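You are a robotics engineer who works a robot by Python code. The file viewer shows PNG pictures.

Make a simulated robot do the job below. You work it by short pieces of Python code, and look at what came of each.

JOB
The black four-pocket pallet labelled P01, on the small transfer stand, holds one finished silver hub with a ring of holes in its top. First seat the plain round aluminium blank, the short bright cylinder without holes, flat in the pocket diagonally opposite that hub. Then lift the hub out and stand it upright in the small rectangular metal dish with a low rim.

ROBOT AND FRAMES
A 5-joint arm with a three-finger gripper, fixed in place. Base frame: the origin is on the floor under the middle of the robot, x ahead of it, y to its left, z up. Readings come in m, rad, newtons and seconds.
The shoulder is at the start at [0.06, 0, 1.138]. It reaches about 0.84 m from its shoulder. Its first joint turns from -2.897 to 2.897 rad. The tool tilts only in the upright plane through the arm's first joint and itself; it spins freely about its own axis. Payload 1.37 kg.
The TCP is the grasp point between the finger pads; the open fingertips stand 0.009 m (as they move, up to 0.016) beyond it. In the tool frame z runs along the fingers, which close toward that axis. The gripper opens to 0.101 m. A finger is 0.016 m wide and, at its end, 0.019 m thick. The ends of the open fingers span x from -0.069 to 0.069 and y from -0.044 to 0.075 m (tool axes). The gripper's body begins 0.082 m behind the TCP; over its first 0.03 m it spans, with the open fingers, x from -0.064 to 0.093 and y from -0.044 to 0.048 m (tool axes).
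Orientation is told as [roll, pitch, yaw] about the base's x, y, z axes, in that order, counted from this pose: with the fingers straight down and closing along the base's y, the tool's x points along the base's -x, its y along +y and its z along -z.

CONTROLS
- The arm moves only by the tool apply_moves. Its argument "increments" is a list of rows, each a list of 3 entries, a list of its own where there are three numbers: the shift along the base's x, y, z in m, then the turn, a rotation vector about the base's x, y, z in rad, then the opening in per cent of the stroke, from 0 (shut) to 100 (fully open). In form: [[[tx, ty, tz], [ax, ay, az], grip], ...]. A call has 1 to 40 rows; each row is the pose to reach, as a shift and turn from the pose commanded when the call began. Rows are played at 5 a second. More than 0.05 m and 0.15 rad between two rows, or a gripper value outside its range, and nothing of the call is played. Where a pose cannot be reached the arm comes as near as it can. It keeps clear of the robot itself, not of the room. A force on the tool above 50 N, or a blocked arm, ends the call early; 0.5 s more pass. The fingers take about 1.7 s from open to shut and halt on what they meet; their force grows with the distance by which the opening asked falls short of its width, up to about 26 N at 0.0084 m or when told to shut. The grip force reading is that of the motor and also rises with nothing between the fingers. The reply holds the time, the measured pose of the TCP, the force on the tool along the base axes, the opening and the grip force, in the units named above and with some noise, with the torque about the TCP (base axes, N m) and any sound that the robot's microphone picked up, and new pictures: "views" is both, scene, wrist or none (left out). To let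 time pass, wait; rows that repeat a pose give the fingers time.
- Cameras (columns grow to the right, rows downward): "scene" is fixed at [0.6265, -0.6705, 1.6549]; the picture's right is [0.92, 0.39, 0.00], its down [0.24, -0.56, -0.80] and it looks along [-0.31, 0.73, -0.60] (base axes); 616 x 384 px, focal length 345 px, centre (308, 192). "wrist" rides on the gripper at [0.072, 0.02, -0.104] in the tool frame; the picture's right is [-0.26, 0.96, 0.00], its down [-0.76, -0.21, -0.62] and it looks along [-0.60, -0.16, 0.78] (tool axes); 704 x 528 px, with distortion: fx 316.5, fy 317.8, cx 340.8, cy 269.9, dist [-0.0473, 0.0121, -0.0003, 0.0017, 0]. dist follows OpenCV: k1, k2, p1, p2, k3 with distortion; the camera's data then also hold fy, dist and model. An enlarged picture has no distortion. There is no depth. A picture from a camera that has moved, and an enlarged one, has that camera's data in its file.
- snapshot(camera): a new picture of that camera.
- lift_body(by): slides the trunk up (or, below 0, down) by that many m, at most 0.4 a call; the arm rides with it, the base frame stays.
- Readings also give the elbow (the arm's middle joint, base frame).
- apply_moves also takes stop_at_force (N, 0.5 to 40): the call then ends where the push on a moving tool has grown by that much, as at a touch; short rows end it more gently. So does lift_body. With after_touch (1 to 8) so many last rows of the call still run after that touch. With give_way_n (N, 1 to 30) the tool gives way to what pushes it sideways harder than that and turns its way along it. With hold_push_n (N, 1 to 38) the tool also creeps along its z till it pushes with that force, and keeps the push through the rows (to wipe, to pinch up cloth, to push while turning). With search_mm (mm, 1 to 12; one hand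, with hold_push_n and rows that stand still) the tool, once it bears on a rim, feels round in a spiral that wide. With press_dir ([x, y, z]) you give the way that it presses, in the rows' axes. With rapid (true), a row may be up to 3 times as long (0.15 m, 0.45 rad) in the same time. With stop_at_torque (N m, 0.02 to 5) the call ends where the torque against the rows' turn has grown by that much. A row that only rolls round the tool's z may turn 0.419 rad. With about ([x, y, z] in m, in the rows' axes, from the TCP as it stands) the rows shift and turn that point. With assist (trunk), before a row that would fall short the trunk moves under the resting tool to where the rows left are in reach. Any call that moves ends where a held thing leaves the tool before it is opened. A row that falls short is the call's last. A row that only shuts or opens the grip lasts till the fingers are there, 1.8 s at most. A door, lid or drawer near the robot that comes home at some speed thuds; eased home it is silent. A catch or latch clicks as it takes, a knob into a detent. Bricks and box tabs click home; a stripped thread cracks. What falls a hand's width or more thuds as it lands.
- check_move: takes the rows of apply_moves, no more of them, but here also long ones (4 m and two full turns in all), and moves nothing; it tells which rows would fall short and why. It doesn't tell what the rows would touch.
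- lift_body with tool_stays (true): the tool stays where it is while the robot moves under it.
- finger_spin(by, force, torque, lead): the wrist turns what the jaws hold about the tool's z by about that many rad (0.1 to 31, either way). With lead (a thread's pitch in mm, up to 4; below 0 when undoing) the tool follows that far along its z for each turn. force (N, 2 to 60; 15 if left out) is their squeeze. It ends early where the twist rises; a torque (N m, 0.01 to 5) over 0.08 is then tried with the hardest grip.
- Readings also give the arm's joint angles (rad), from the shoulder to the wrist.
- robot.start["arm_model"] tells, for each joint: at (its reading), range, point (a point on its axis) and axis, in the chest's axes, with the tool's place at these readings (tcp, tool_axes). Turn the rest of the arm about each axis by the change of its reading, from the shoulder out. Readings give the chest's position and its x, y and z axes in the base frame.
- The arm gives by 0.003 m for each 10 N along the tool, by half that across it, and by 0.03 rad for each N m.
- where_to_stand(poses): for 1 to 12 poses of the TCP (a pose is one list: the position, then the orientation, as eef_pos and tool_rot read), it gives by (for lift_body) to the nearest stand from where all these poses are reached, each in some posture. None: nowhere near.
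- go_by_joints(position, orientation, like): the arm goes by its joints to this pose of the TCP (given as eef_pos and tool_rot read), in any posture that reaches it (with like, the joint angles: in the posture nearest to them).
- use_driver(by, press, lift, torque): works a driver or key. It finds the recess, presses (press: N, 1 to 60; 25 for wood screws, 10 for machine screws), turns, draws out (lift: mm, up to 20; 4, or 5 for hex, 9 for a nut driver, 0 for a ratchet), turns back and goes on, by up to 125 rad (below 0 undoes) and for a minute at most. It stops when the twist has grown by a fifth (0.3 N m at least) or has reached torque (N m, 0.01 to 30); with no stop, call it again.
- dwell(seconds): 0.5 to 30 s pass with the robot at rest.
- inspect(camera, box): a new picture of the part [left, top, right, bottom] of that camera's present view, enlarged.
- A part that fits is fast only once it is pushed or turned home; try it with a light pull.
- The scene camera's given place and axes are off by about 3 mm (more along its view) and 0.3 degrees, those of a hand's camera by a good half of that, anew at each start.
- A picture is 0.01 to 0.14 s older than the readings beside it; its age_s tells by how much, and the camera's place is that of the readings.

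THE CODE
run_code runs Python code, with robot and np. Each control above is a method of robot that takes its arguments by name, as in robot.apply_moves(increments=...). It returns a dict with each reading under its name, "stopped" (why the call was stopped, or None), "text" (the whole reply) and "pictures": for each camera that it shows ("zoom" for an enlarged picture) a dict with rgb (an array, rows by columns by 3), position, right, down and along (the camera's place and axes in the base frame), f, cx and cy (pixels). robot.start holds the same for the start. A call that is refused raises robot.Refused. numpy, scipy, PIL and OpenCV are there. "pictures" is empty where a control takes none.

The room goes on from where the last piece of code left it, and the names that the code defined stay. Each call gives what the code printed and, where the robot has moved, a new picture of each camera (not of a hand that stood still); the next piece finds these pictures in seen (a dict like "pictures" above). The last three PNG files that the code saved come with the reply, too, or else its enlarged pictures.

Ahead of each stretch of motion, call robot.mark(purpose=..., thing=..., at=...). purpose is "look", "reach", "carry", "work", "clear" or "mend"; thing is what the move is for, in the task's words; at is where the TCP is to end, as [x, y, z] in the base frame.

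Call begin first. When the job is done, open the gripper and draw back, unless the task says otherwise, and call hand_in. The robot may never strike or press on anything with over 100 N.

Request:
begin()

```text
The code runs in /workdir/runs/start0.
clock: 0.0
eef_pos: [0.3514, 0.112, 1.3751]
tool_rot: [0.001, -0.001, 0.0]
contact_force: [0.2, 0.5, -0.1]
torque: [0.03, 0.03, -0.04]
opening: 0.0983
grip_force: 0.1
joint angles: [-0.361, 0.159, 0.0, 0.972, 0.0, 2.011, 0.361]
elbow: [0.1441, 0.0324, 1.464]
trunk travel left (down, up): [-0.537, 0.053]
chest position: [-0.0002, 0.0011, 1.1382]
chest axes: [[1.0, 0.0, 0.0004], [0.0, 1.0, -0.0009], [-0.0004, 0.0009, 1.0]]
at 0 s; pictures: scene, wrist
```

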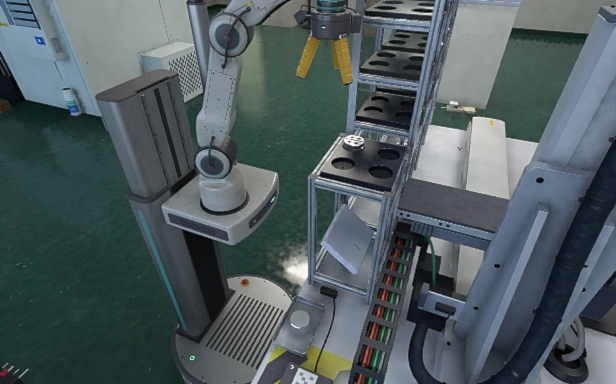

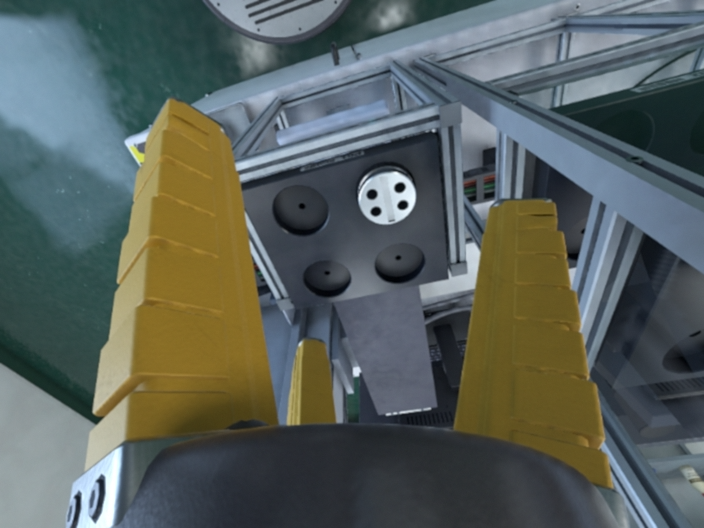

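```python
print(robot.start.keys())
print(robot.start['arm_model'])
from PIL import Image
for k,p in robot.start['pictures'].items():
    print(k,{a:b for a,b in p.items() if a!='rgb'})
z1=robot.inspect(camera='scene',box=[300,110,420,200])
z2=robot.inspect(camera='scene',box=[250,280,370,384])
z3=robot.inspect(camera='wrist',box=[240,120,480,320])
for z in (z1,z2,z3):
    print({a:b for a,b in z['pictures']['zoom'].items() if a!='rgb'}, z['pictures']['zoom']['rgb'].shape)
```

```text
dict_keys(['stopped', 'text', 'clock', 'eef_pos', 'tool_rot', 'contact_force', 'torque', 'opening', 'grip_force', 'joint angles', 'elbow', 'trunk travel left (down, up)', 'chest position', 'chest axes', 'pictures', 'arm_model'])
{'at': [-0.36111, 0.1583, 0.0, 0.97232, 0.0, 2.00992, 0.36093], 'range': [[-2.86234, 2.86234], [-1.46608, 2.05949], [0.0, 0.0], [0.03491, 2.56563], [0.0, 0.0], [-2.00713, 2.00713], [-3.00197, 3.00197]], 'point': [[0.0604, -0.0009, -0.1563], [0.0605, -0.0011, 0.0001], [0.0755, 0.0045, 0.1001], [0.1428, 0.0296, 0.3281], [0.2002, 0.0512, 0.3956], [0.3517, 0.1083, 0.4719], [0.3517, 0.1084, 0.4019]], 'axis': [[-0.0004, 0.0009, -1.0], [-0.3533, 0.9355, 0.001], [0.0, 0.0, 0.0], [-0.3533, 0.9355, 0.001], [0.0, 0.0, 0.0], [-0.3533, 0.9355, 0.001], [0.0005, 0.0013, -1.0]], 'slides': [False, False, False, False, False, False, False], 'tcp': [0.3518, 0.1087, 0.237], 'tool_axes': [[-1.0, -0.0001, -0.0005], [-0.0001, 1.0, 0.0013], [0.0005, 0.0013, -1.0]]}
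scene {'position': array([ 0.6265, -0.6705,  1.6549]), 'right': array([0.9206, 0.3905, 0.    ]), 'down': array([ 0.2356, -0.5554, -0.7975]), 'along': array([-0.3114,  0.7342, -0.6033]), 'f': 345.4, 'cx': 308.0, 'cy': 192.0, 'age_s': 0.118}
wrist {'position': array([0.2777, 0.1305, 1.4793]), 'right': array([0.2646, 0.9643, 0.001 ]), 'down': array([ 0.7549, -0.2079,  0.6221]), 'along': array([ 0.6001, -0.1639, -0.783 ]), 'f': 316.5, 'cx': 340.8, 'cy': 269.9, 'fy': 317.8, 'dist': array([-0.0473,  0.0121, -0.0003,  0.0017,  0.    ]), 'model': 'radial', 'age_s': 0.029}
{'position': array([ 0.6265, -0.6705,  1.6549]), 'right': array([0.9206, 0.3905, 0.    ]), 'down': array([ 0.2356, -0.5554, -0.7975]), 'along': array([-0.3114,  0.7342, -0.6033]), 'f': 1473.9, 'cx': 86.1, 'cy': 349.9, 'age_s': 0.118} (384, 616, 3)
{'position': array([ 0.6265, -0.6705,  1.6549]), 'right': array([0.9206, 0.3905, 0.    ]), 'down': array([ 0.2356, -0.5554, -0.7975]), 'along': array([-0.3114,  0.7342, -0.6033]), 'f': 1275.5, 'cx': 300.6, 'cy': -324.9, 'age_s': 0.118} (384, 616, 3)
{'position': array([0.2777, 0.1305, 1.4793]), 'right': array([0.2646, 0.9643, 0.001 ]), 'down': array([ 0.7549, -0.2079,  0.6221]), 'along': array([ 0.6001, -0.1639, -0.783 ]), 'f': 821.9, 'cx': 301.7, 'cy': 394.0, 'age_s': 0.029} (525, 704, 3)
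at 0 s; pictures: 002_zoom.png, 003_zoom.png, 004_zoom.png
```

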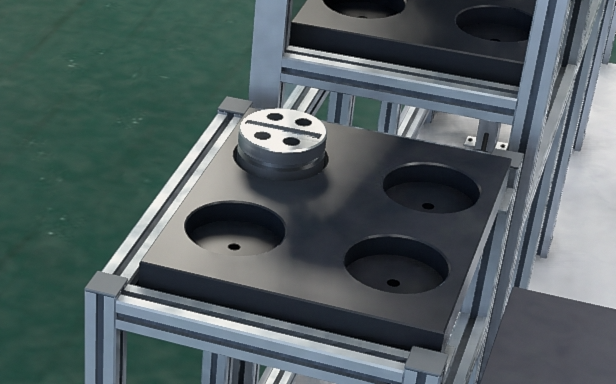

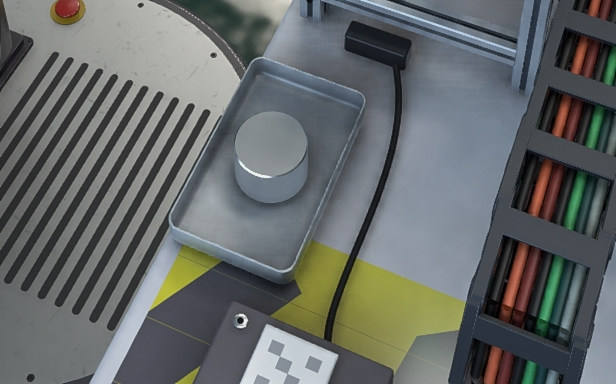

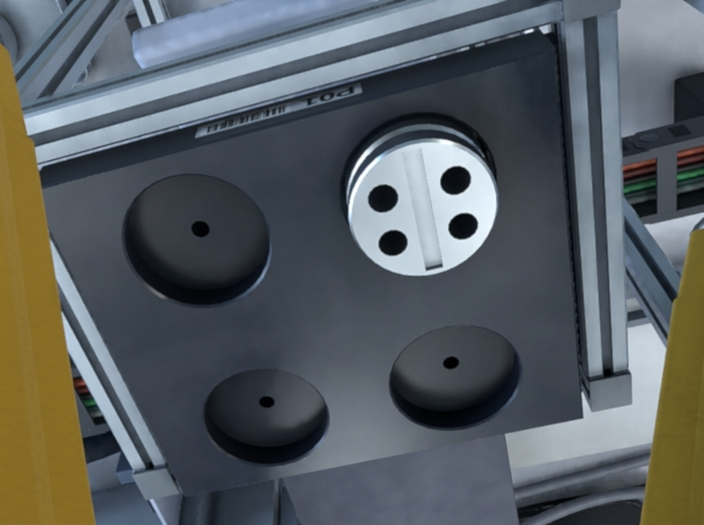

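```python
import cv2
def ray(p,u,v):
    if 'dist' in p:
        K=np.array([[p['f'],0,p['cx']],[0,p.get('fy',p['f']),p['cy']],[0,0,1]])
        xy=cv2.undistortPoints(np.array([[[u,v]]],float),K,np.array(p['dist']))[0,0]
    else:
        xy=[(u-p['cx'])/p['f'],(v-p['cy'])/p['f']]
    d=p['along']+xy[0]*p['right']+xy[1]*p['down']
    return np.array(p['position']),d/np.linalg.norm(d)
def tri(*obs):
    A=np.zeros((3,3));b=np.zeros(3);rs=[]
    for p,u,v in obs:
        o,d=ray(p,u,v);M=np.eye(3)-np.outer(d,d);A+=M;b+=M@o;rs.append((o,M))
    X=np.linalg.solve(A,b)
    return X,[round(float(np.linalg.norm(M@(X-o))),4) for o,M in rs]
def onz(p,u,v,z):
    o,d=ray(p,u,v);return o+d*(z-o[2])/d[2]
def proj(p,X):
    X=np.atleast_2d(X)-p['position']
    c=np.stack([X@p['right'],X@p['down'],X@p['along']],1)
    if 'dist' in p:
        K=np.array([[p['f'],0,p['cx']],[0,p.get('fy',p['f']),p['cy']],[0,0,1]])
        return cv2.projectPoints(c,np.zeros(3),np.zeros(3),K,np.array(p['dist']))[0][:,0]
    return np.stack([c[:,0]/c[:,2]*p['f']+p['cx'],c[:,1]/c[:,2]*p['f']+p['cy']],1)
np.set_printoptions(precision=4,suppress=True)
P1,P2,P3=[z['pictures']['zoom'] for z in (z1,z2,z3)]
print('hole near',tri((P1,234,246.5),(P3,200.5,229)))
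print('hole diag',tri((P1,393.5,283),(P3,267,402)))
print('hole far',tri((P1,428,206),(P3,451,362.5)))
print('hub top',tri((P1,283,129.5),(P3,423,208)))
print('corner',tri((P1,139,260),(P3,42,187)))
print('corner',tri((P1,446,335),(P3,184,497)))
print('corner',tri((P1,511,159),(P3,582,418)))
za=robot.inspect(camera='scene',box=[325,125,405,185])['pictures']['zoom']
zb=robot.inspect(camera='scene',box=[270,295,335,360])['pictures']['zoom']
zc=robot.inspect(camera='scene',box=[240,160,440,384])['pictures']['zoom']
for n,z in zip('abc',(za,zb,zc)):
    Image.fromarray(z['rgb']).resize((1232,768),Image.LANCZOS).save(n+'.png')
```

```text
hole near (array([0.4185, 0.0485, 1.1708]), [0.0005, 0.0005])
hole diag (array([0.5152, 0.0483, 1.17  ]), [0.0001, 0.0001])
hole far (array([0.5149, 0.1381, 1.1711]), [0.0005, 0.0005])
hub top (array([0.4179, 0.1384, 1.2041]), [0.0006, 0.0006])
corner (array([ 0.3788, -0.0021,  1.1818]), [0.0023, 0.0023])
corner (array([ 0.5554, -0.0077,  1.182 ]), [0.0006, 0.0006])
corner (array([0.5539, 0.1924, 1.1843]), [0.0011, 0.0011])
at 0 s; pictures: a.png, b.png, c.png
```

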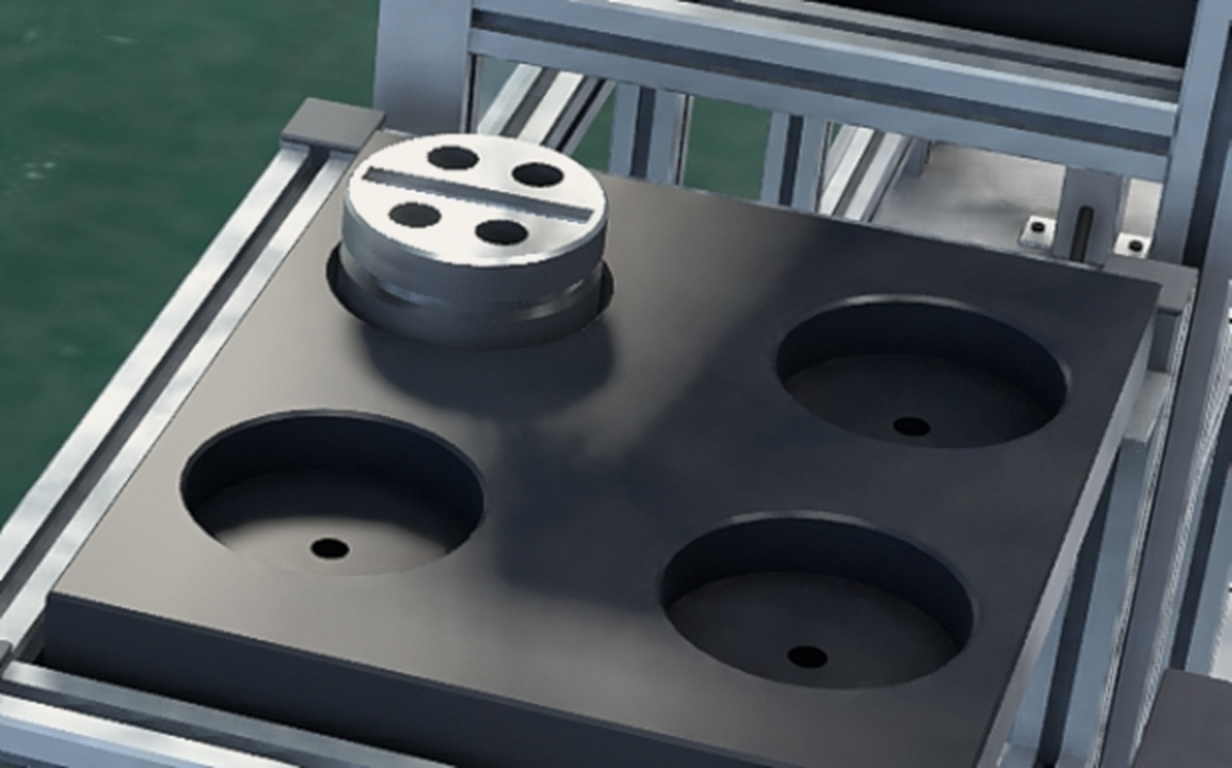

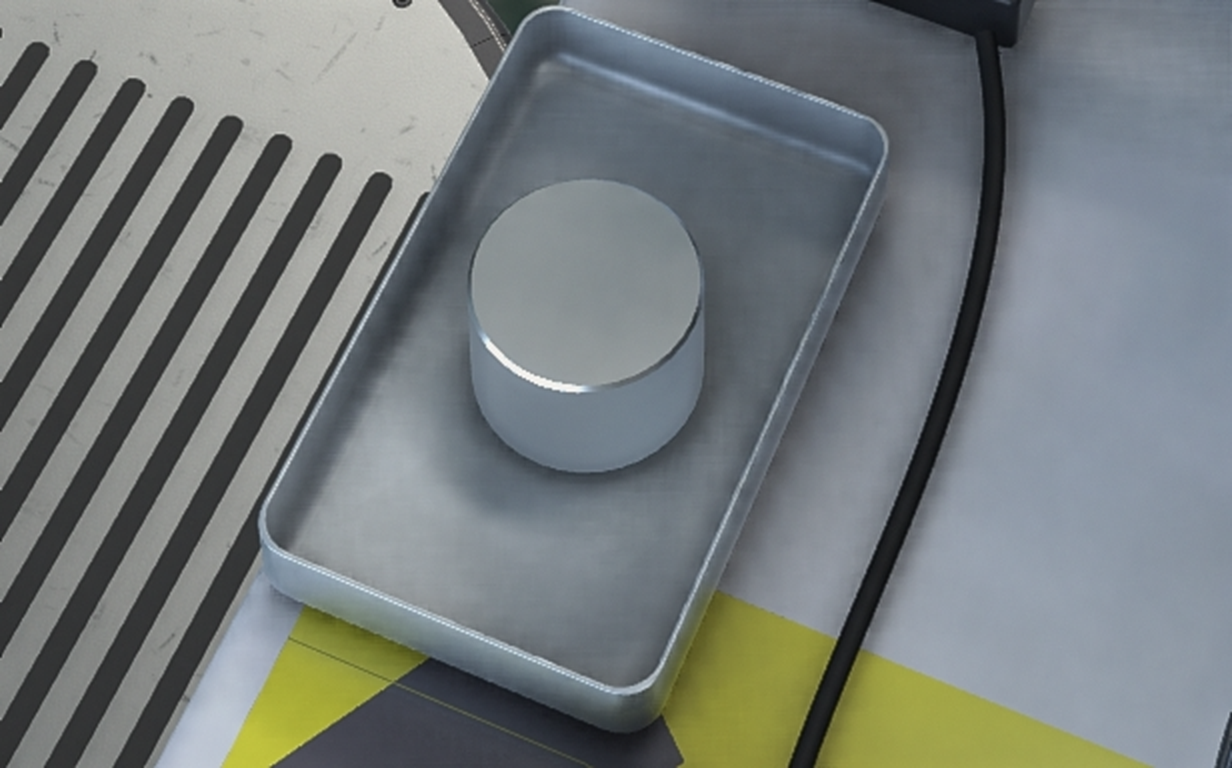

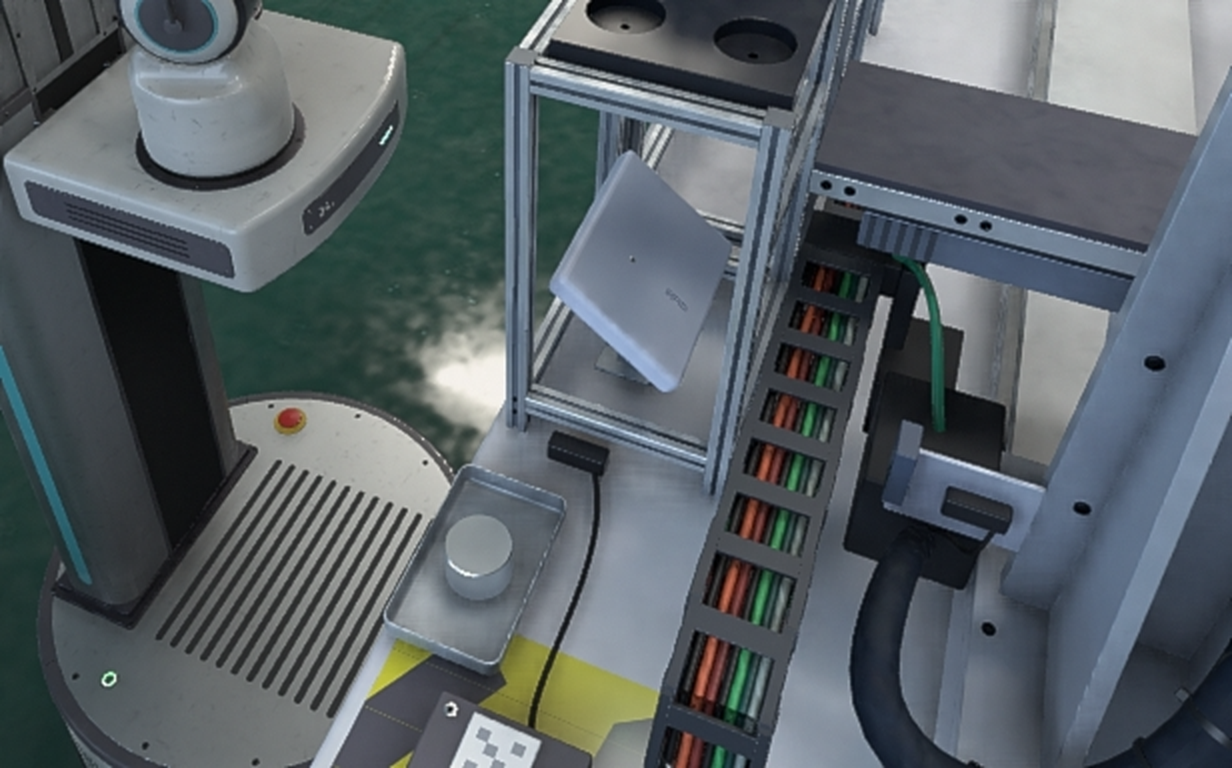

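```python
print('cap FR',tri((P1,427,360),(P3,153,484)))
print('cap BR',tri((za,1152/2,273/2),(P3,611,392)))
for top,bot in [((520,63),(517,431)),((781,127),(712,494))]:
    T=onz(zc,top[0]/2,top[1]/2,1.172)
    o,d=ray(zc,bot[0]/2,bot[1]/2)
    t=np.dot(T[:2]-o[:2],d[:2])/np.dot(d[:2],d[:2])
    print(T,o+t*d)
from scipy.optimize import least_squares
def circ(p,pts,z,s=1):
    Q=np.array([onz(p,(u+.5)/s-.5,(v+.5)/s-.5,z)[:2] for u,v in pts])
    r=least_squares(lambda a:np.linalg.norm(Q-a[:2],axis=1)-a[2],[*Q.mean(0),.02])
    return r.x,np.abs(r.fun).max().round(4)
print('pocket',circ(za,[(660,587),(975,615),(790,511),(845,688),(700,535),(930,672)],1.183,2))
print('hub',circ(za,[(344,195),(608,207),(465,133),(487,268)],1.204,2))
for z in (0.8,0.83,0.85,0.87,0.9):
    print(z,'blank',circ(zb,[(469,285),(704,285),(590,179),(583,392),(505,364),(668,209)],z,2))
```

```text
cap FR (array([ 0.5495, -0.0234,  1.1743]), [0.0008, 0.0008])
cap BR (array([0.5495, 0.2087, 1.1769]), [0.0022, 0.0022])
[ 0.3647 -0.0281  1.172 ] [ 0.3648 -0.028   0.7581]
[ 0.5524 -0.0291  1.172 ] [ 0.5492 -0.0295  0.7664]
pocket (array([0.515 , 0.0498, 0.03  ]), np.float64(0.0007))
hub (array([0.418 , 0.1385, 0.0285]), np.float64(0.0009))
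0.8 blank (array([ 0.3916, -0.1736,  0.0276]), np.float64(0.0003))
0.83 blank (array([ 0.3998, -0.191 ,  0.0266]), np.float64(0.0002))
0.85 blank (array([ 0.4053, -0.2026,  0.026 ]), np.float64(0.0002))
0.87 blank (array([ 0.4108, -0.2143,  0.0253]), np.float64(0.0002))
0.9 blank (array([ 0.4191, -0.2317,  0.0243]), np.float64(0.0002))
at 0 s; pictures: none, as the robot has not moved
```

```python
zd=robot.inspect(camera='scene',box=[270,0,400,100])['pictures']['zoom']
ze=robot.inspect(camera='scene',box=[170,0,470,200])['pictures']['zoom']
W0=robot.snapshot(camera='wrist')['pictures']['wrist']
for n,z in zip('abc',(zd,ze,W0)):
    im=Image.fromarray(z['rgb']);im.resize((im.width*2,im.height*2),Image.LANCZOS).save(n+'.png')
```

```text
at 0 s; pictures: a.png, b.png, c.png
```

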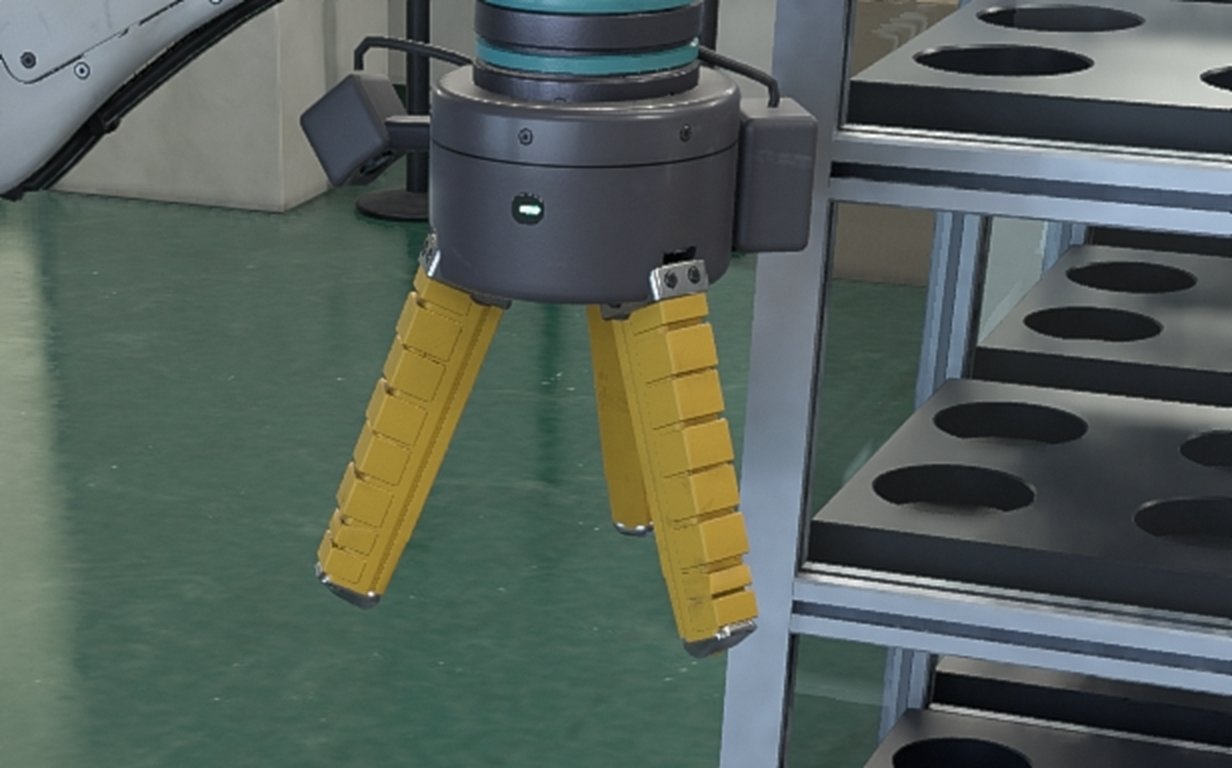

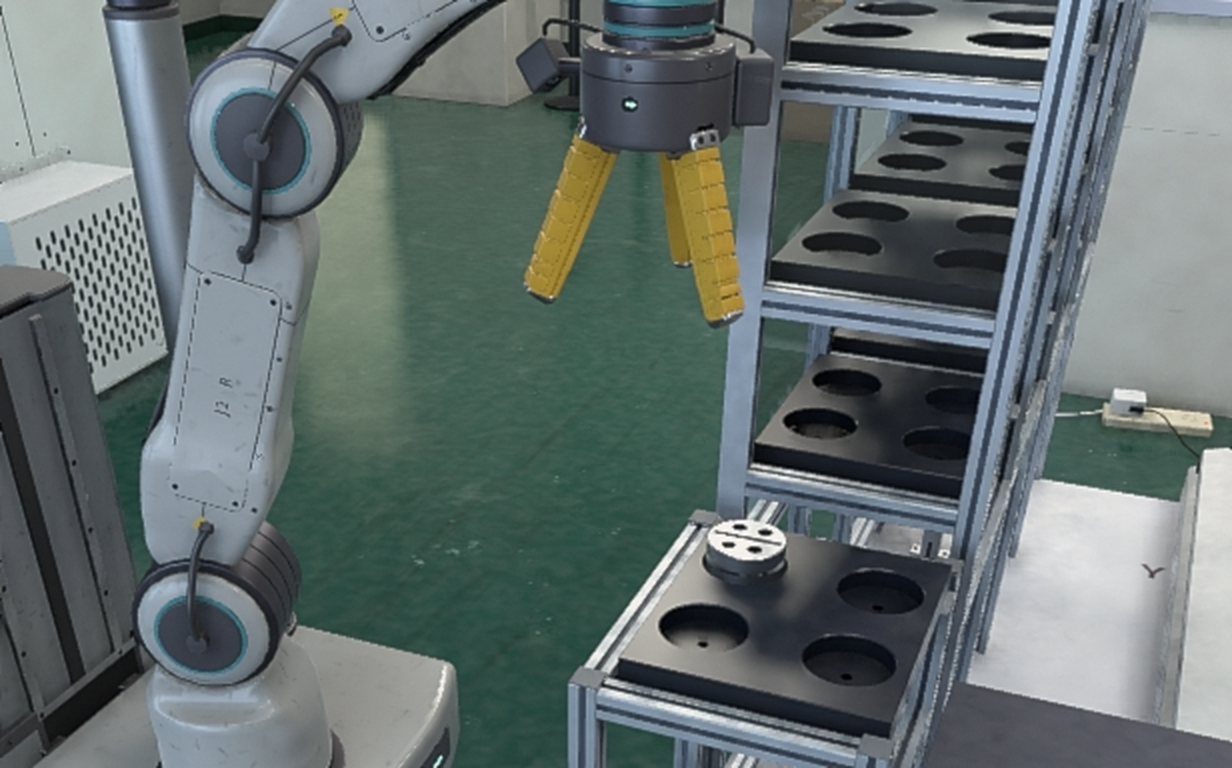

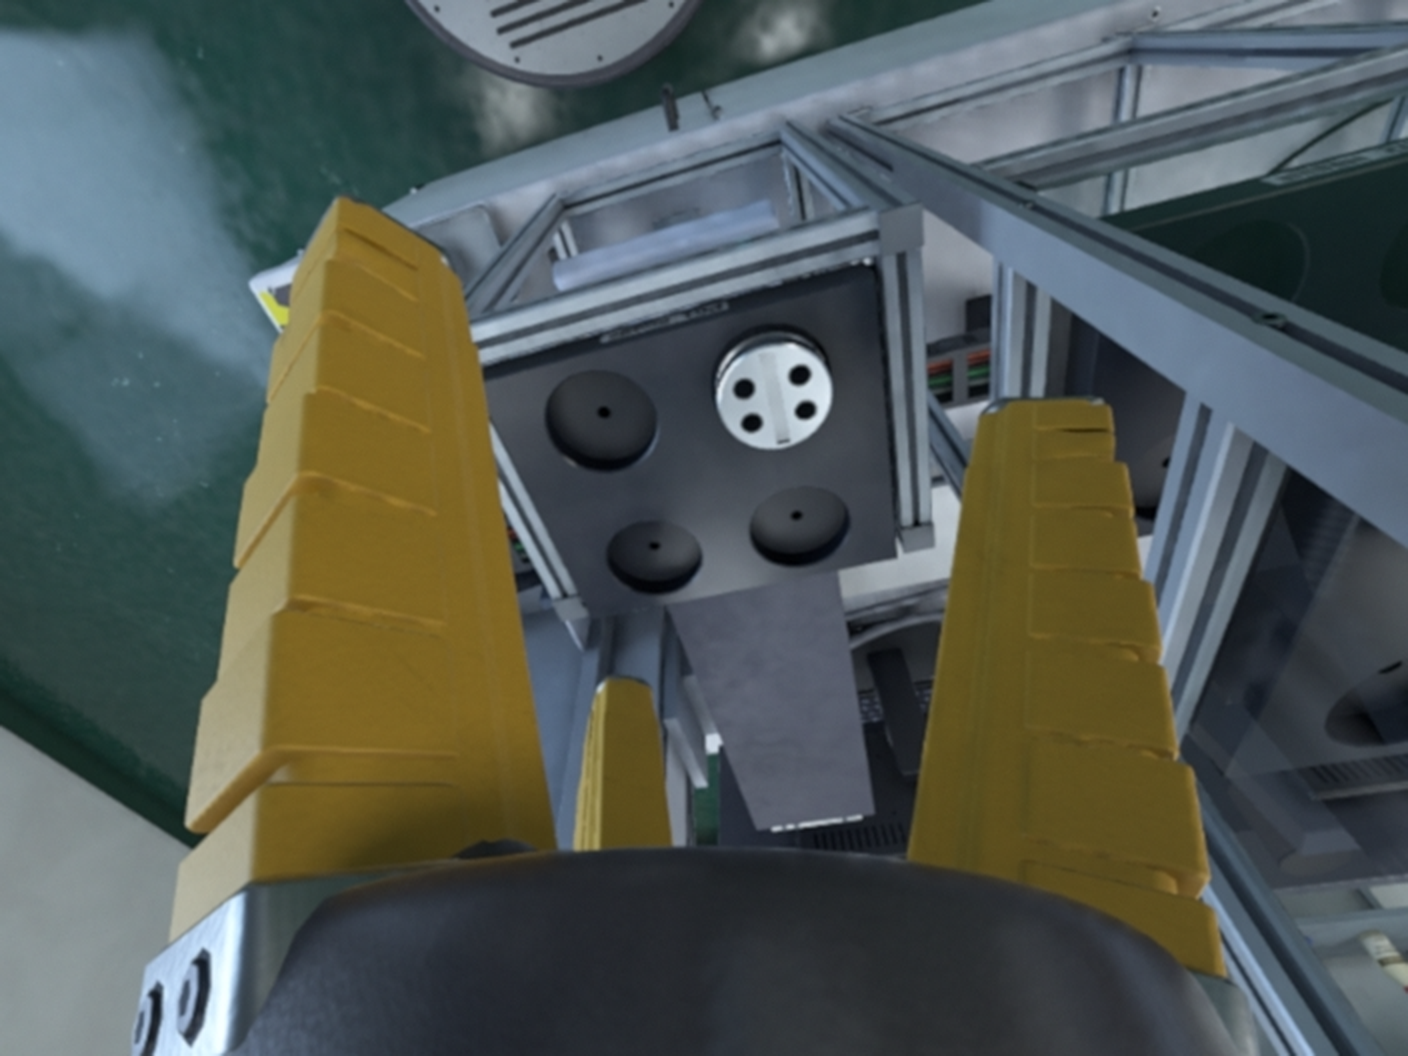

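```python
print('post foot',onz(W0,830/2,120/2,0.76),onz(W0,785/2,122/2,0.76),onz(W0,556/2,198/2,0.76))
# blank height, dish rim
c,_=circ(zb,[(469,285),(704,285),(590,179),(583,392),(505,364),(668,209)],0.797,2);print(c)
for zz in (0.755,0.76,0.765,0.77):
    print(zz,np.linalg.norm(onz(zb,585/2,472/2,zz)[:2]-c[:2]))
for zz in (0.775,0.78):
    print(zz,[onz(zb,u/2,v/2,zz)[:2] for u,v in [(535,-3),(897,124),(650,708),(250,540)]])
print([onz(zb,u/2,v/2,.76)[:2] for u,v in [(450,668)]],[onz(zb,450/2,621/2,zz)[:2] for zz in (.775,.78,.785)])
print('dish corner',tri((zb,545/2,8/2),(W0,486/2,208/2)))
from scipy.interpolate import splprep,splev,BSpline
cmd=np.array(robot.start['eef_pos']);grip=100.
def path(ctrl,step=0.04,n=None):
    C=np.array([cmd]+[np.array(c,float) for c in ctrl]);k=min(2,len(C)-1)
    t=np.r_[[0]*k,np.linspace(0,1,len(C)-k+1),[1]*k]
    Q=BSpline(t,C,k)(np.linspace(0,1,600))
    s=np.r_[0,np.cumsum(np.linalg.norm(np.diff(Q,axis=0),axis=1))]
    if n is None:n=max(3,int(np.ceil(s[-1]/step))+3)
    w=np.minimum(1,np.minimum(np.arange(1,n+1),np.arange(n,0,-1))/4);u=np.cumsum(w)/w.sum()*s[-1]
    return np.stack([np.interp(u,s,Q[:,i]) for i in range(3)],1)
def rows_of(Q,g=None):
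    g=grip if g is None else g
    gs=np.broadcast_to(g,len(Q))
    return [[(q-cmd).tolist(),[0,0,0],float(x)] for q,x in zip(Q,gs)]
def go(Q,g=None,**kw):
    global cmd,grip
    rows=rows_of(Q,g);r=robot.apply_moves(increments=rows,**kw)
    cmd=np.array(Q[-1]) if not r['stopped'] else np.array(r['eef_pos'])
    grip=rows[-1][2];print(r['text']);return r
Q=path([(0.385,-0.175,1.33),(0.39,-0.172,1.15),(0.39,-0.172,0.88)])
print(Q)
print(robot.check_move(increments=rows_of(Q,76))['text'])
print(robot.where_to_stand(poses=[[0.39,-0.172,0.79,0,0,0],[0.515,0.049,1.2,0,0,0],[0.515,0.049,1.27,0,0,0],[0.418,0.138,1.28,0,0,0],[0.39,-0.172,1.28,0,0,0]])['text'])
```

```text
post foot [0.3702 0.2537 0.76  ] [0.3606 0.2115 0.76  ] [ 0.3639 -0.0266  0.76  ]
[ 0.3908 -0.1718  0.0277]
0.755 0.022886072664332957
0.76 0.0258194342681018
0.765 0.02875368265066364
0.77 0.031688571475342105
0.775 [array([ 0.3394, -0.0894]), array([ 0.4381, -0.0885]), array([ 0.4403, -0.2489]), array([ 0.341 , -0.2486])]
0.78 [array([ 0.341 , -0.0927]), array([ 0.4392, -0.0918]), array([ 0.4413, -0.2513]), array([ 0.3426, -0.251 ])]
[array([ 0.3919, -0.2509])] [array([ 0.3912, -0.2481]), array([ 0.3925, -0.2505]), array([ 0.3938, -0.2529])]
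dish corner (array([ 0.3478, -0.0946,  0.7813]), [0.0028, 0.0028])
[[ 0.3525  0.1025  1.3736]
 [ 0.3547  0.0836  1.3704]
 [ 0.3581  0.0552  1.3652]
 [ 0.3625  0.0176  1.3573]
 [ 0.367  -0.0197  1.3481]
 [ 0.3715 -0.0566  1.337 ]
 [ 0.3759 -0.0925  1.3235]
 [ 0.3803 -0.1267  1.3059]
 [ 0.3844 -0.1565  1.2818]
 [ 0.3872 -0.1731  1.2476]
 [ 0.3882 -0.1731  1.209 ]
 [ 0.3888 -0.1727  1.1703]
 [ 0.3892 -0.1725  1.1316]
 [ 0.3895 -0.1723  1.0929]
 [ 0.3897 -0.1722  1.0542]
 [ 0.3898 -0.1721  1.0155]
 [ 0.3899 -0.1721  0.9768]
 [ 0.39   -0.172   0.9381]
 [ 0.39   -0.172   0.909 ]
 [ 0.39   -0.172   0.8897]
 [ 0.39   -0.172   0.88  ]]
every row is in reach
by: None
at 0 s; pictures: scene, wrist
```

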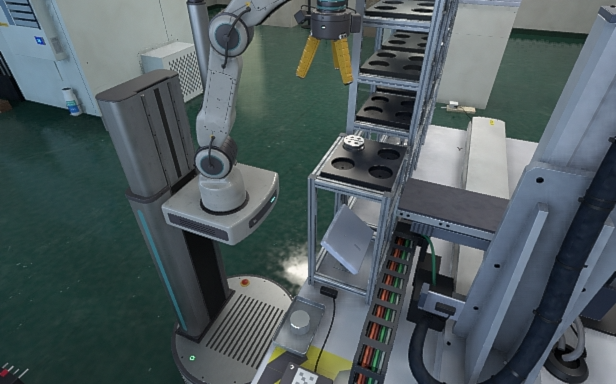

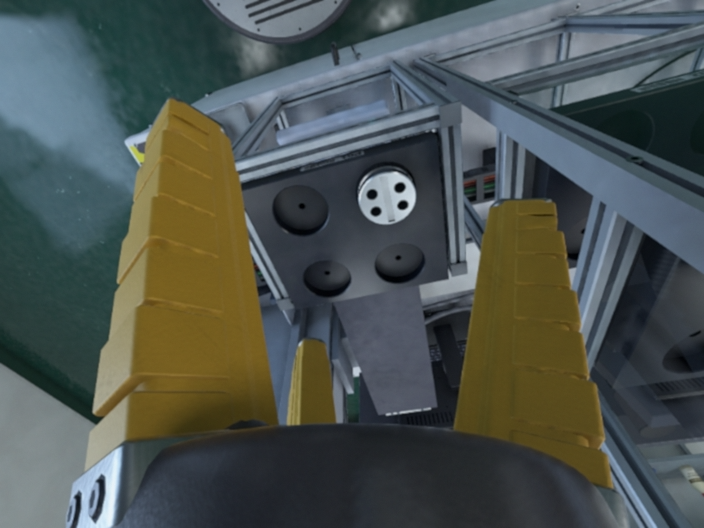

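```python
for p in [[0.39,-0.172,0.79],[0.39,-0.172,0.88],[0.515,0.049,1.2],[0.515,0.049,1.27],[0.418,0.138,1.28],[0.418,0.138,1.2],[0.39,-0.172,1.28]]:
    print(p,robot.where_to_stand(poses=[p+[0,0,0]])['text'],'|',robot.check_move(increments=rows_of([np.array(p)],76))['text'])
```

```text
[0.39, -0.172, 0.79] by: 0.0 | every row is in reach
[0.39, -0.172, 0.88] by: 0.0 | every row is in reach
[0.515, 0.049, 1.2] by: 0.0 | every row is in reach
[0.515, 0.049, 1.27] by: None | every row is in reach
[0.418, 0.138, 1.28] by: 0.0 | every row is in reach
[0.418, 0.138, 1.2] by: 0.0 | every row is in reach
[0.39, -0.172, 1.28] by: 0.0 | every row is in reach
at 0 s; pictures: scene, wrist
```

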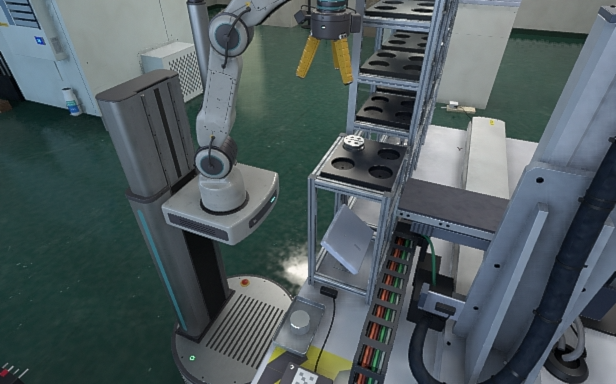

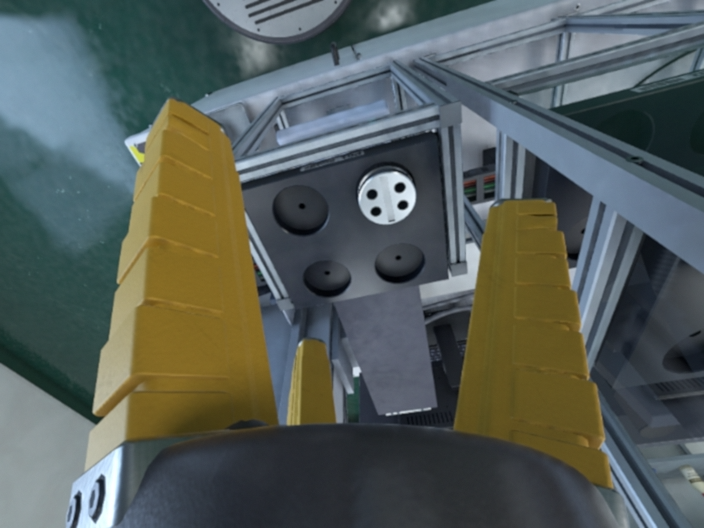

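```python
robot.mark(purpose='reach',thing='aluminium blank',at=[0.39,-0.172,0.795])
Q=path([(0.385,-0.175,1.33),(0.39,-0.172,1.15),(0.39,-0.172,0.86)])
r=go(Q,np.interp(np.arange(len(Q)),[0,6,14],[100,100,76]))
```

```text
clock: 4.6
eef_pos: [0.3888, -0.1733, 0.8579]
tool_rot: [0.001, 0.002, 0.001]
contact_force: [0.2, 0.2, -0.5]
torque: [-0.03, -0.03, 0.0]
opening: 0.075
grip_force: 2.0
joint angles: [0.485, 0.831, 0.0, 2.061, 0.0, 0.253, -0.487]
elbow: [0.3014, -0.1292, 1.336]
joints allow a turn about the tool's z of: [3.491, -2.443]
trunk travel left (down, up): [-0.537, 0.053]
chest position: [0.0003, -0.0002, 1.1378]
chest axes: [[1.0, 0.0, 0.0], [0.0, 1.0, -0.0001], [0.0, 0.0001, 1.0]]
at 5 s; pictures: scene, wrist
```

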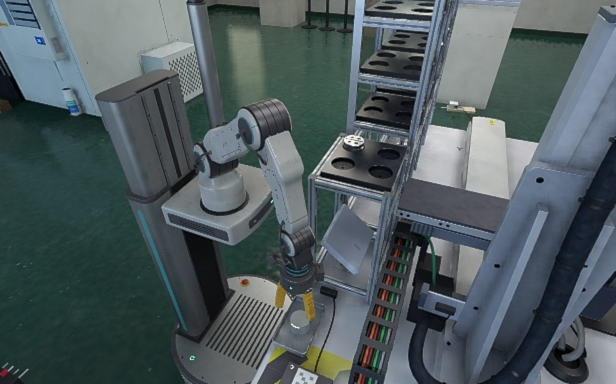

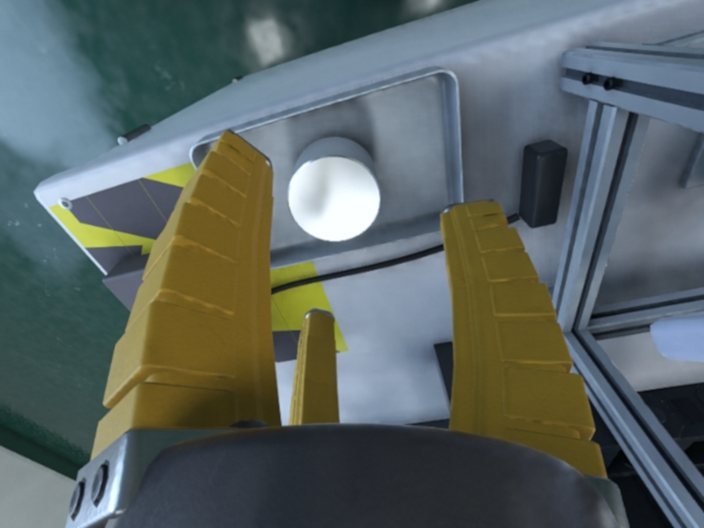

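```python
rr=robot.inspect(camera='wrist',box=[260,120,420,255]);wa=rr['pictures']['zoom'];print(rr['text'],wa['position'])
wb=robot.inspect(camera='wrist',box=[170,40,490,290])['pictures']['zoom']
sa=robot.inspect(camera='scene',box=[260,275,340,355])['pictures']['zoom']
def show(*zs):
    for n,z in zip('abc',zs):
        im=Image.fromarray(z['rgb']);im.resize((im.width*2,im.height*2),Image.LANCZOS).save(n+'.png')
show(wa,wb,sa)
```

```text
3.85 times; it has an f, cx and cy of its own [ 0.3169 -0.154   0.9638]
at 5 s; pictures: a.png, b.png, c.png
```

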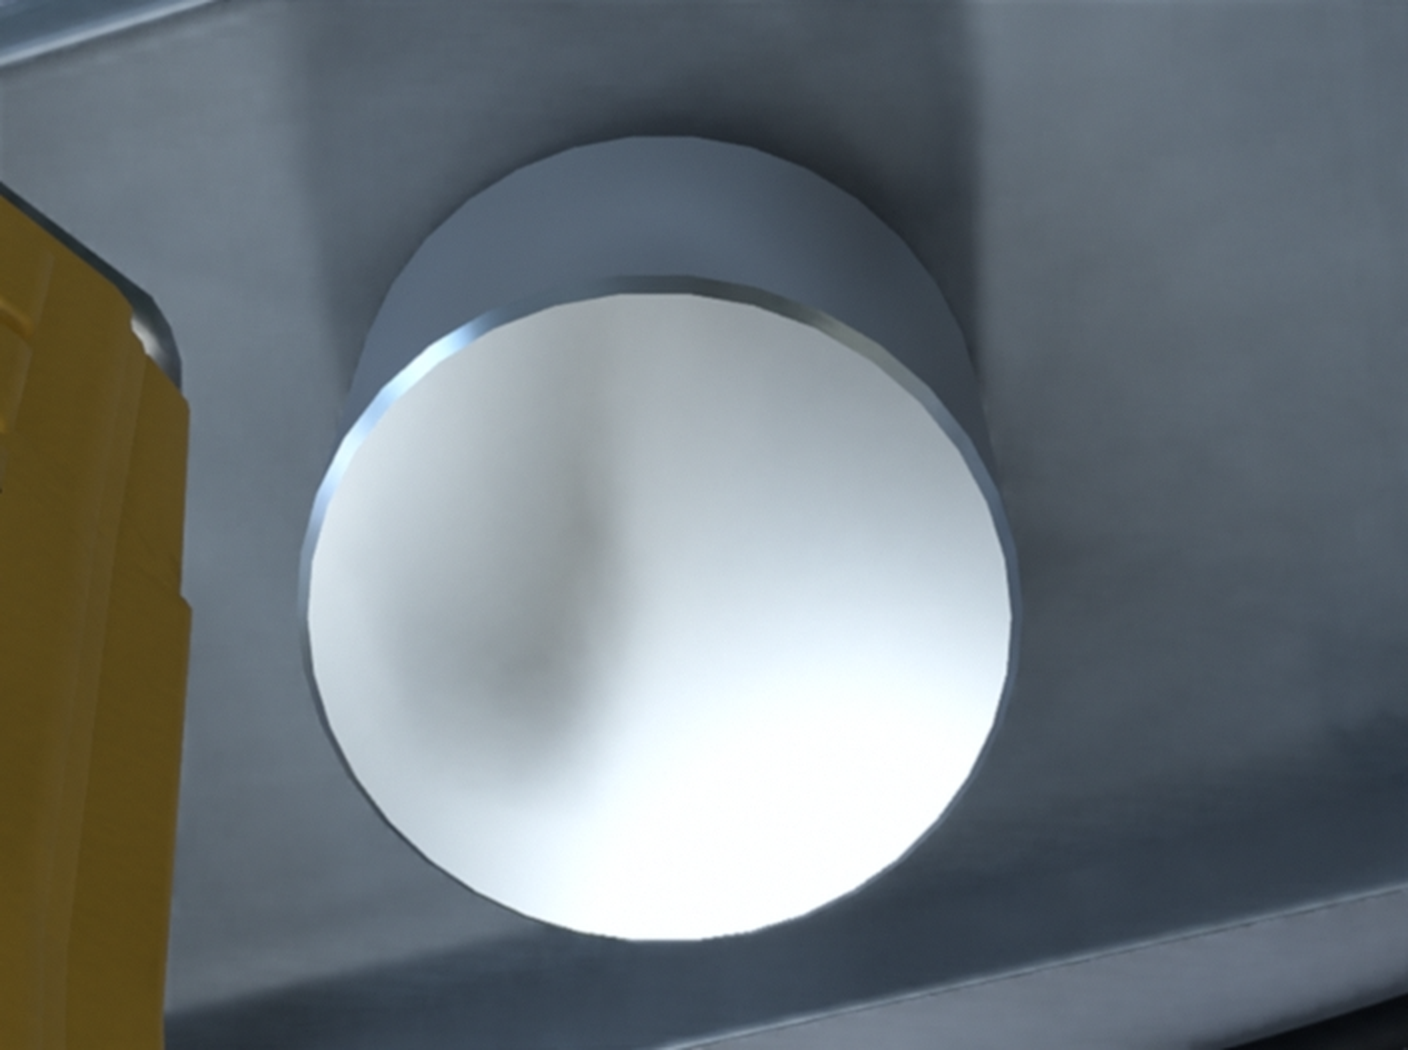

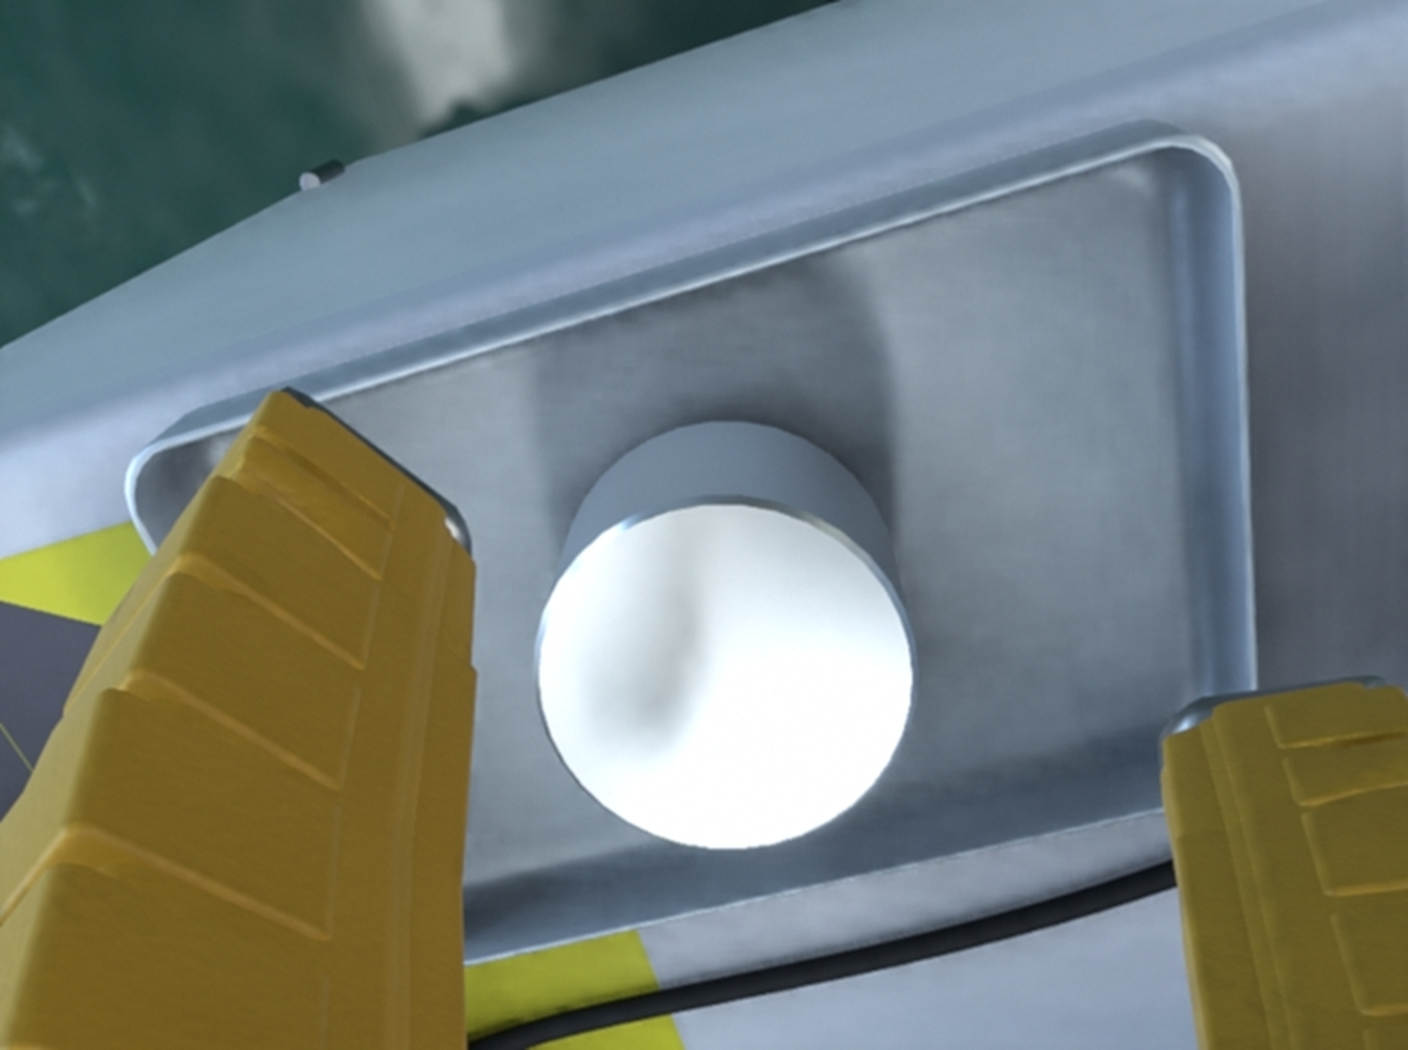

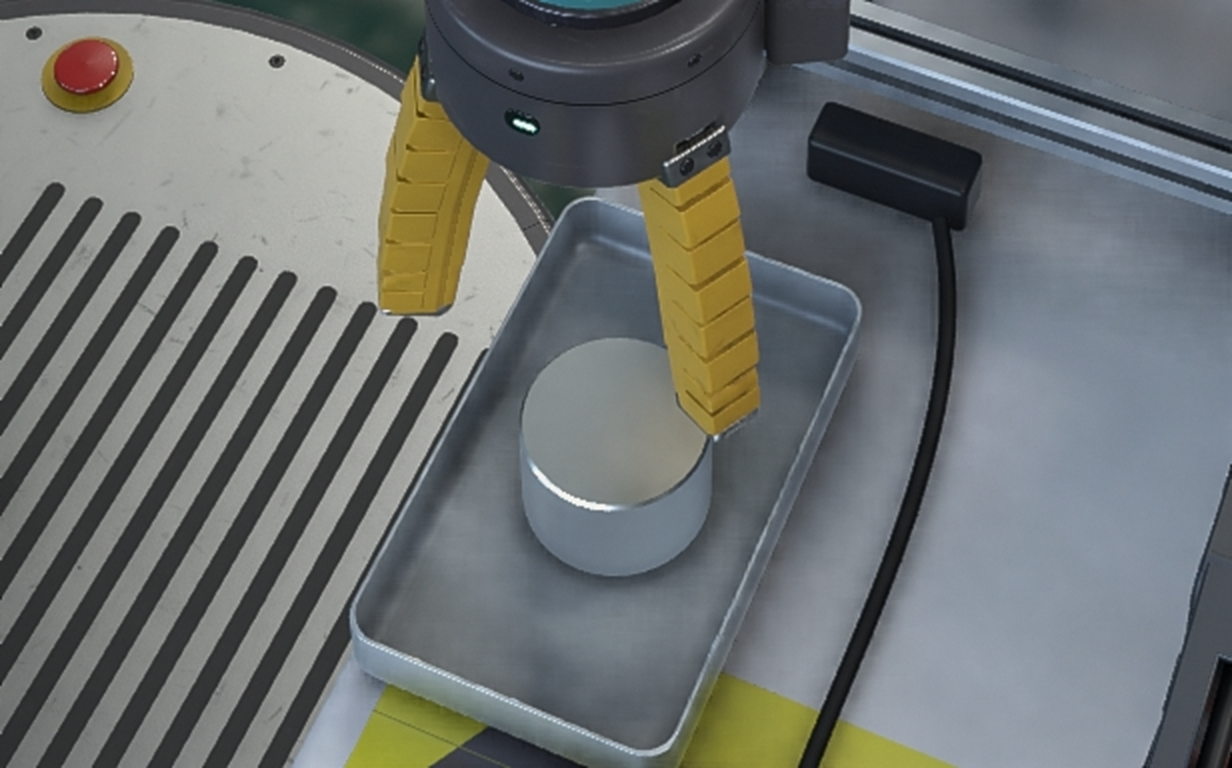

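```python
top=[(297,605),(1021,605),(660,276),(660,942),(380,390),(940,398),(430,862),(900,862)]
bot=[(660,135),(425,240),(903,240),(520,168),(800,165)]
for z in (0.79,0.793,0.796,0.80):
    print(z,circ(wa,top,z,2),circ(zb,[(469,285),(704,285),(590,179),(583,392),(505,364),(668,209)],z,2))
c,_=circ(wa,top,0.796,2)
for z in (0.758,0.761,0.764):
    print(z,[np.linalg.norm(onz(wa,u/2,v/2,z)[:2]-c[:2]).round(4) for u,v in bot])
print('yellow',tri((wb,662/2,992/2),(zb,760/2,607/2)), onz(wb,650/2,960/2,.76),onz(zb,760/2,607/2,.76))
for z in (0.776,0.78):print(z,[onz(wb,u/2,v/2,z)[:2] for u,v in [(700,283),(1247,400),(900,870),(140,535)]])
print('rim corner',tri((wb,1212/2,152/2),(zb,545/2,10/2)))
print('tip L', tri((wb,285/2,390/2),(sa,385/2,311/2)))
```

```text
0.79 (array([ 0.3979, -0.18  ,  0.028 ]), np.float64(0.0002)) (array([ 0.3888, -0.1678,  0.0279]), np.float64(0.0003))
0.793 (array([ 0.3965, -0.1796,  0.0275]), np.float64(0.0002)) (array([ 0.3897, -0.1695,  0.0278]), np.float64(0.0003))
0.796 (array([ 0.3951, -0.1791,  0.027 ]), np.float64(0.0001)) (array([ 0.3905, -0.1713,  0.0277]), np.float64(0.0003))
0.8 (array([ 0.3932, -0.1786,  0.0264]), np.float64(0.0001)) (array([ 0.3916, -0.1736,  0.0276]), np.float64(0.0003))
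0.758 [np.float64(0.0256), np.float64(0.0263), np.float64(0.0263), np.float64(0.0258), np.float64(0.0258)]
0.761 [np.float64(0.0264), np.float64(0.0267), np.float64(0.0268), np.float64(0.0265), np.float64(0.0265)]
0.764 [np.float64(0.0273), np.float64(0.0271), np.float64(0.0272), np.float64(0.0272), np.float64(0.0273)]
yellow (array([ 0.457 , -0.2142,  0.7761]), [0.005, 0.005]) [ 0.4649 -0.2155  0.76  ] [ 0.4509 -0.2103  0.76  ]
0.776 [array([ 0.3482, -0.1695]), array([ 0.3819, -0.101 ]), array([ 0.4459, -0.1623]), array([ 0.3584, -0.2582])]
0.78 [array([ 0.3476, -0.1692]), array([ 0.3806, -0.1021]), array([ 0.4431, -0.1621]), array([ 0.3575, -0.256 ])]
rim corner (array([ 0.3489, -0.1075,  0.7953]), [0.0022, 0.0022])
tip L (array([ 0.3336, -0.1979,  0.8531]), [0.0004, 0.0004])
at 5 s; pictures: none, as the robot has not moved
```

```python
ps=[]
for i in range(6):
    s=robot.snapshot(camera='wrist');p=s['pictures']['wrist'];ps.append(np.r_[p['position'],p['along'],p['right']])
print(np.array(ps)); print(s['text']); print(s.keys())
W1=p
sb=robot.inspect(camera='scene',box=[255,255,345,320])['pictures']['zoom']
def ring(c,r,z,n=90):
    a=np.linspace(0,2*np.pi,n,endpoint=False);return np.stack([c[0]+r*np.cos(a),c[1]+r*np.sin(a),np.full(n,z)],1)
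def over(p,Xs,name,s=2):
    im=cv2.resize(p['rgb'],None,fx=s,fy=s,interpolation=cv2.INTER_LANCZOS4)
    for X,col in zip(Xs,[(255,0,0),(0,255,0),(255,0,255),(0,255,255)]*3):
        for u,v in proj(p,X):
            cv2.circle(im,(int(round((u+.5)*s-.5)),int(round((v+.5)*s-.5))),1,col,-1)
    Image.fromarray(im).save(name)
t=np.array([0.389,-0.1735,0.8595])
over(sb,[ring(t,.044,t[2]+.082),ring(t,.044,t[2]+.13)],'a.png')
t0=np.array(robot.start['eef_pos'])
over(zd,[ring(t0,.044,t0[2]+.082),ring(t0,.044,t0[2]+.13)],'b.png')
sc=robot.inspect(camera='scene',box=[280,302,320,342])['pictures']['zoom']
over(sc,[ring([.3905,-.1713],.0277,.796,30)],'c.png')
print(sc['f'],wa['f'],wa['cx'],wa['cy'])
print('hub wrist',circ(P3,[(347,207),(498,205),(420,137),(423,276)],1.204))
```

```text
[[ 0.3169 -0.154   0.9638  0.5974 -0.1619 -0.7854  0.2632  0.9647  0.0013]
 [ 0.3169 -0.154   0.9638  0.5974 -0.1619 -0.7854  0.2632  0.9647  0.0013]
 [ 0.3169 -0.154   0.9638  0.5974 -0.1619 -0.7854  0.2632  0.9647  0.0013]
 [ 0.3169 -0.154   0.9638  0.5974 -0.1619 -0.7854  0.2632  0.9647  0.0013]
 [ 0.3169 -0.154   0.9638  0.5974 -0.1619 -0.7854  0.2632  0.9647  0.0013]
 [ 0.3169 -0.154   0.9638  0.5974 -0.1619 -0.7854  0.2632  0.9647  0.0013]]
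taken
dict_keys(['stopped', 'text', 'taken', 'pictures'])
3316.2 1217.0 355.9 581.7
hub wrist (array([0.4181, 0.1376, 0.0274]), np.float64(0.0001))
at 5 s; pictures: a.png, b.png, c.png
```

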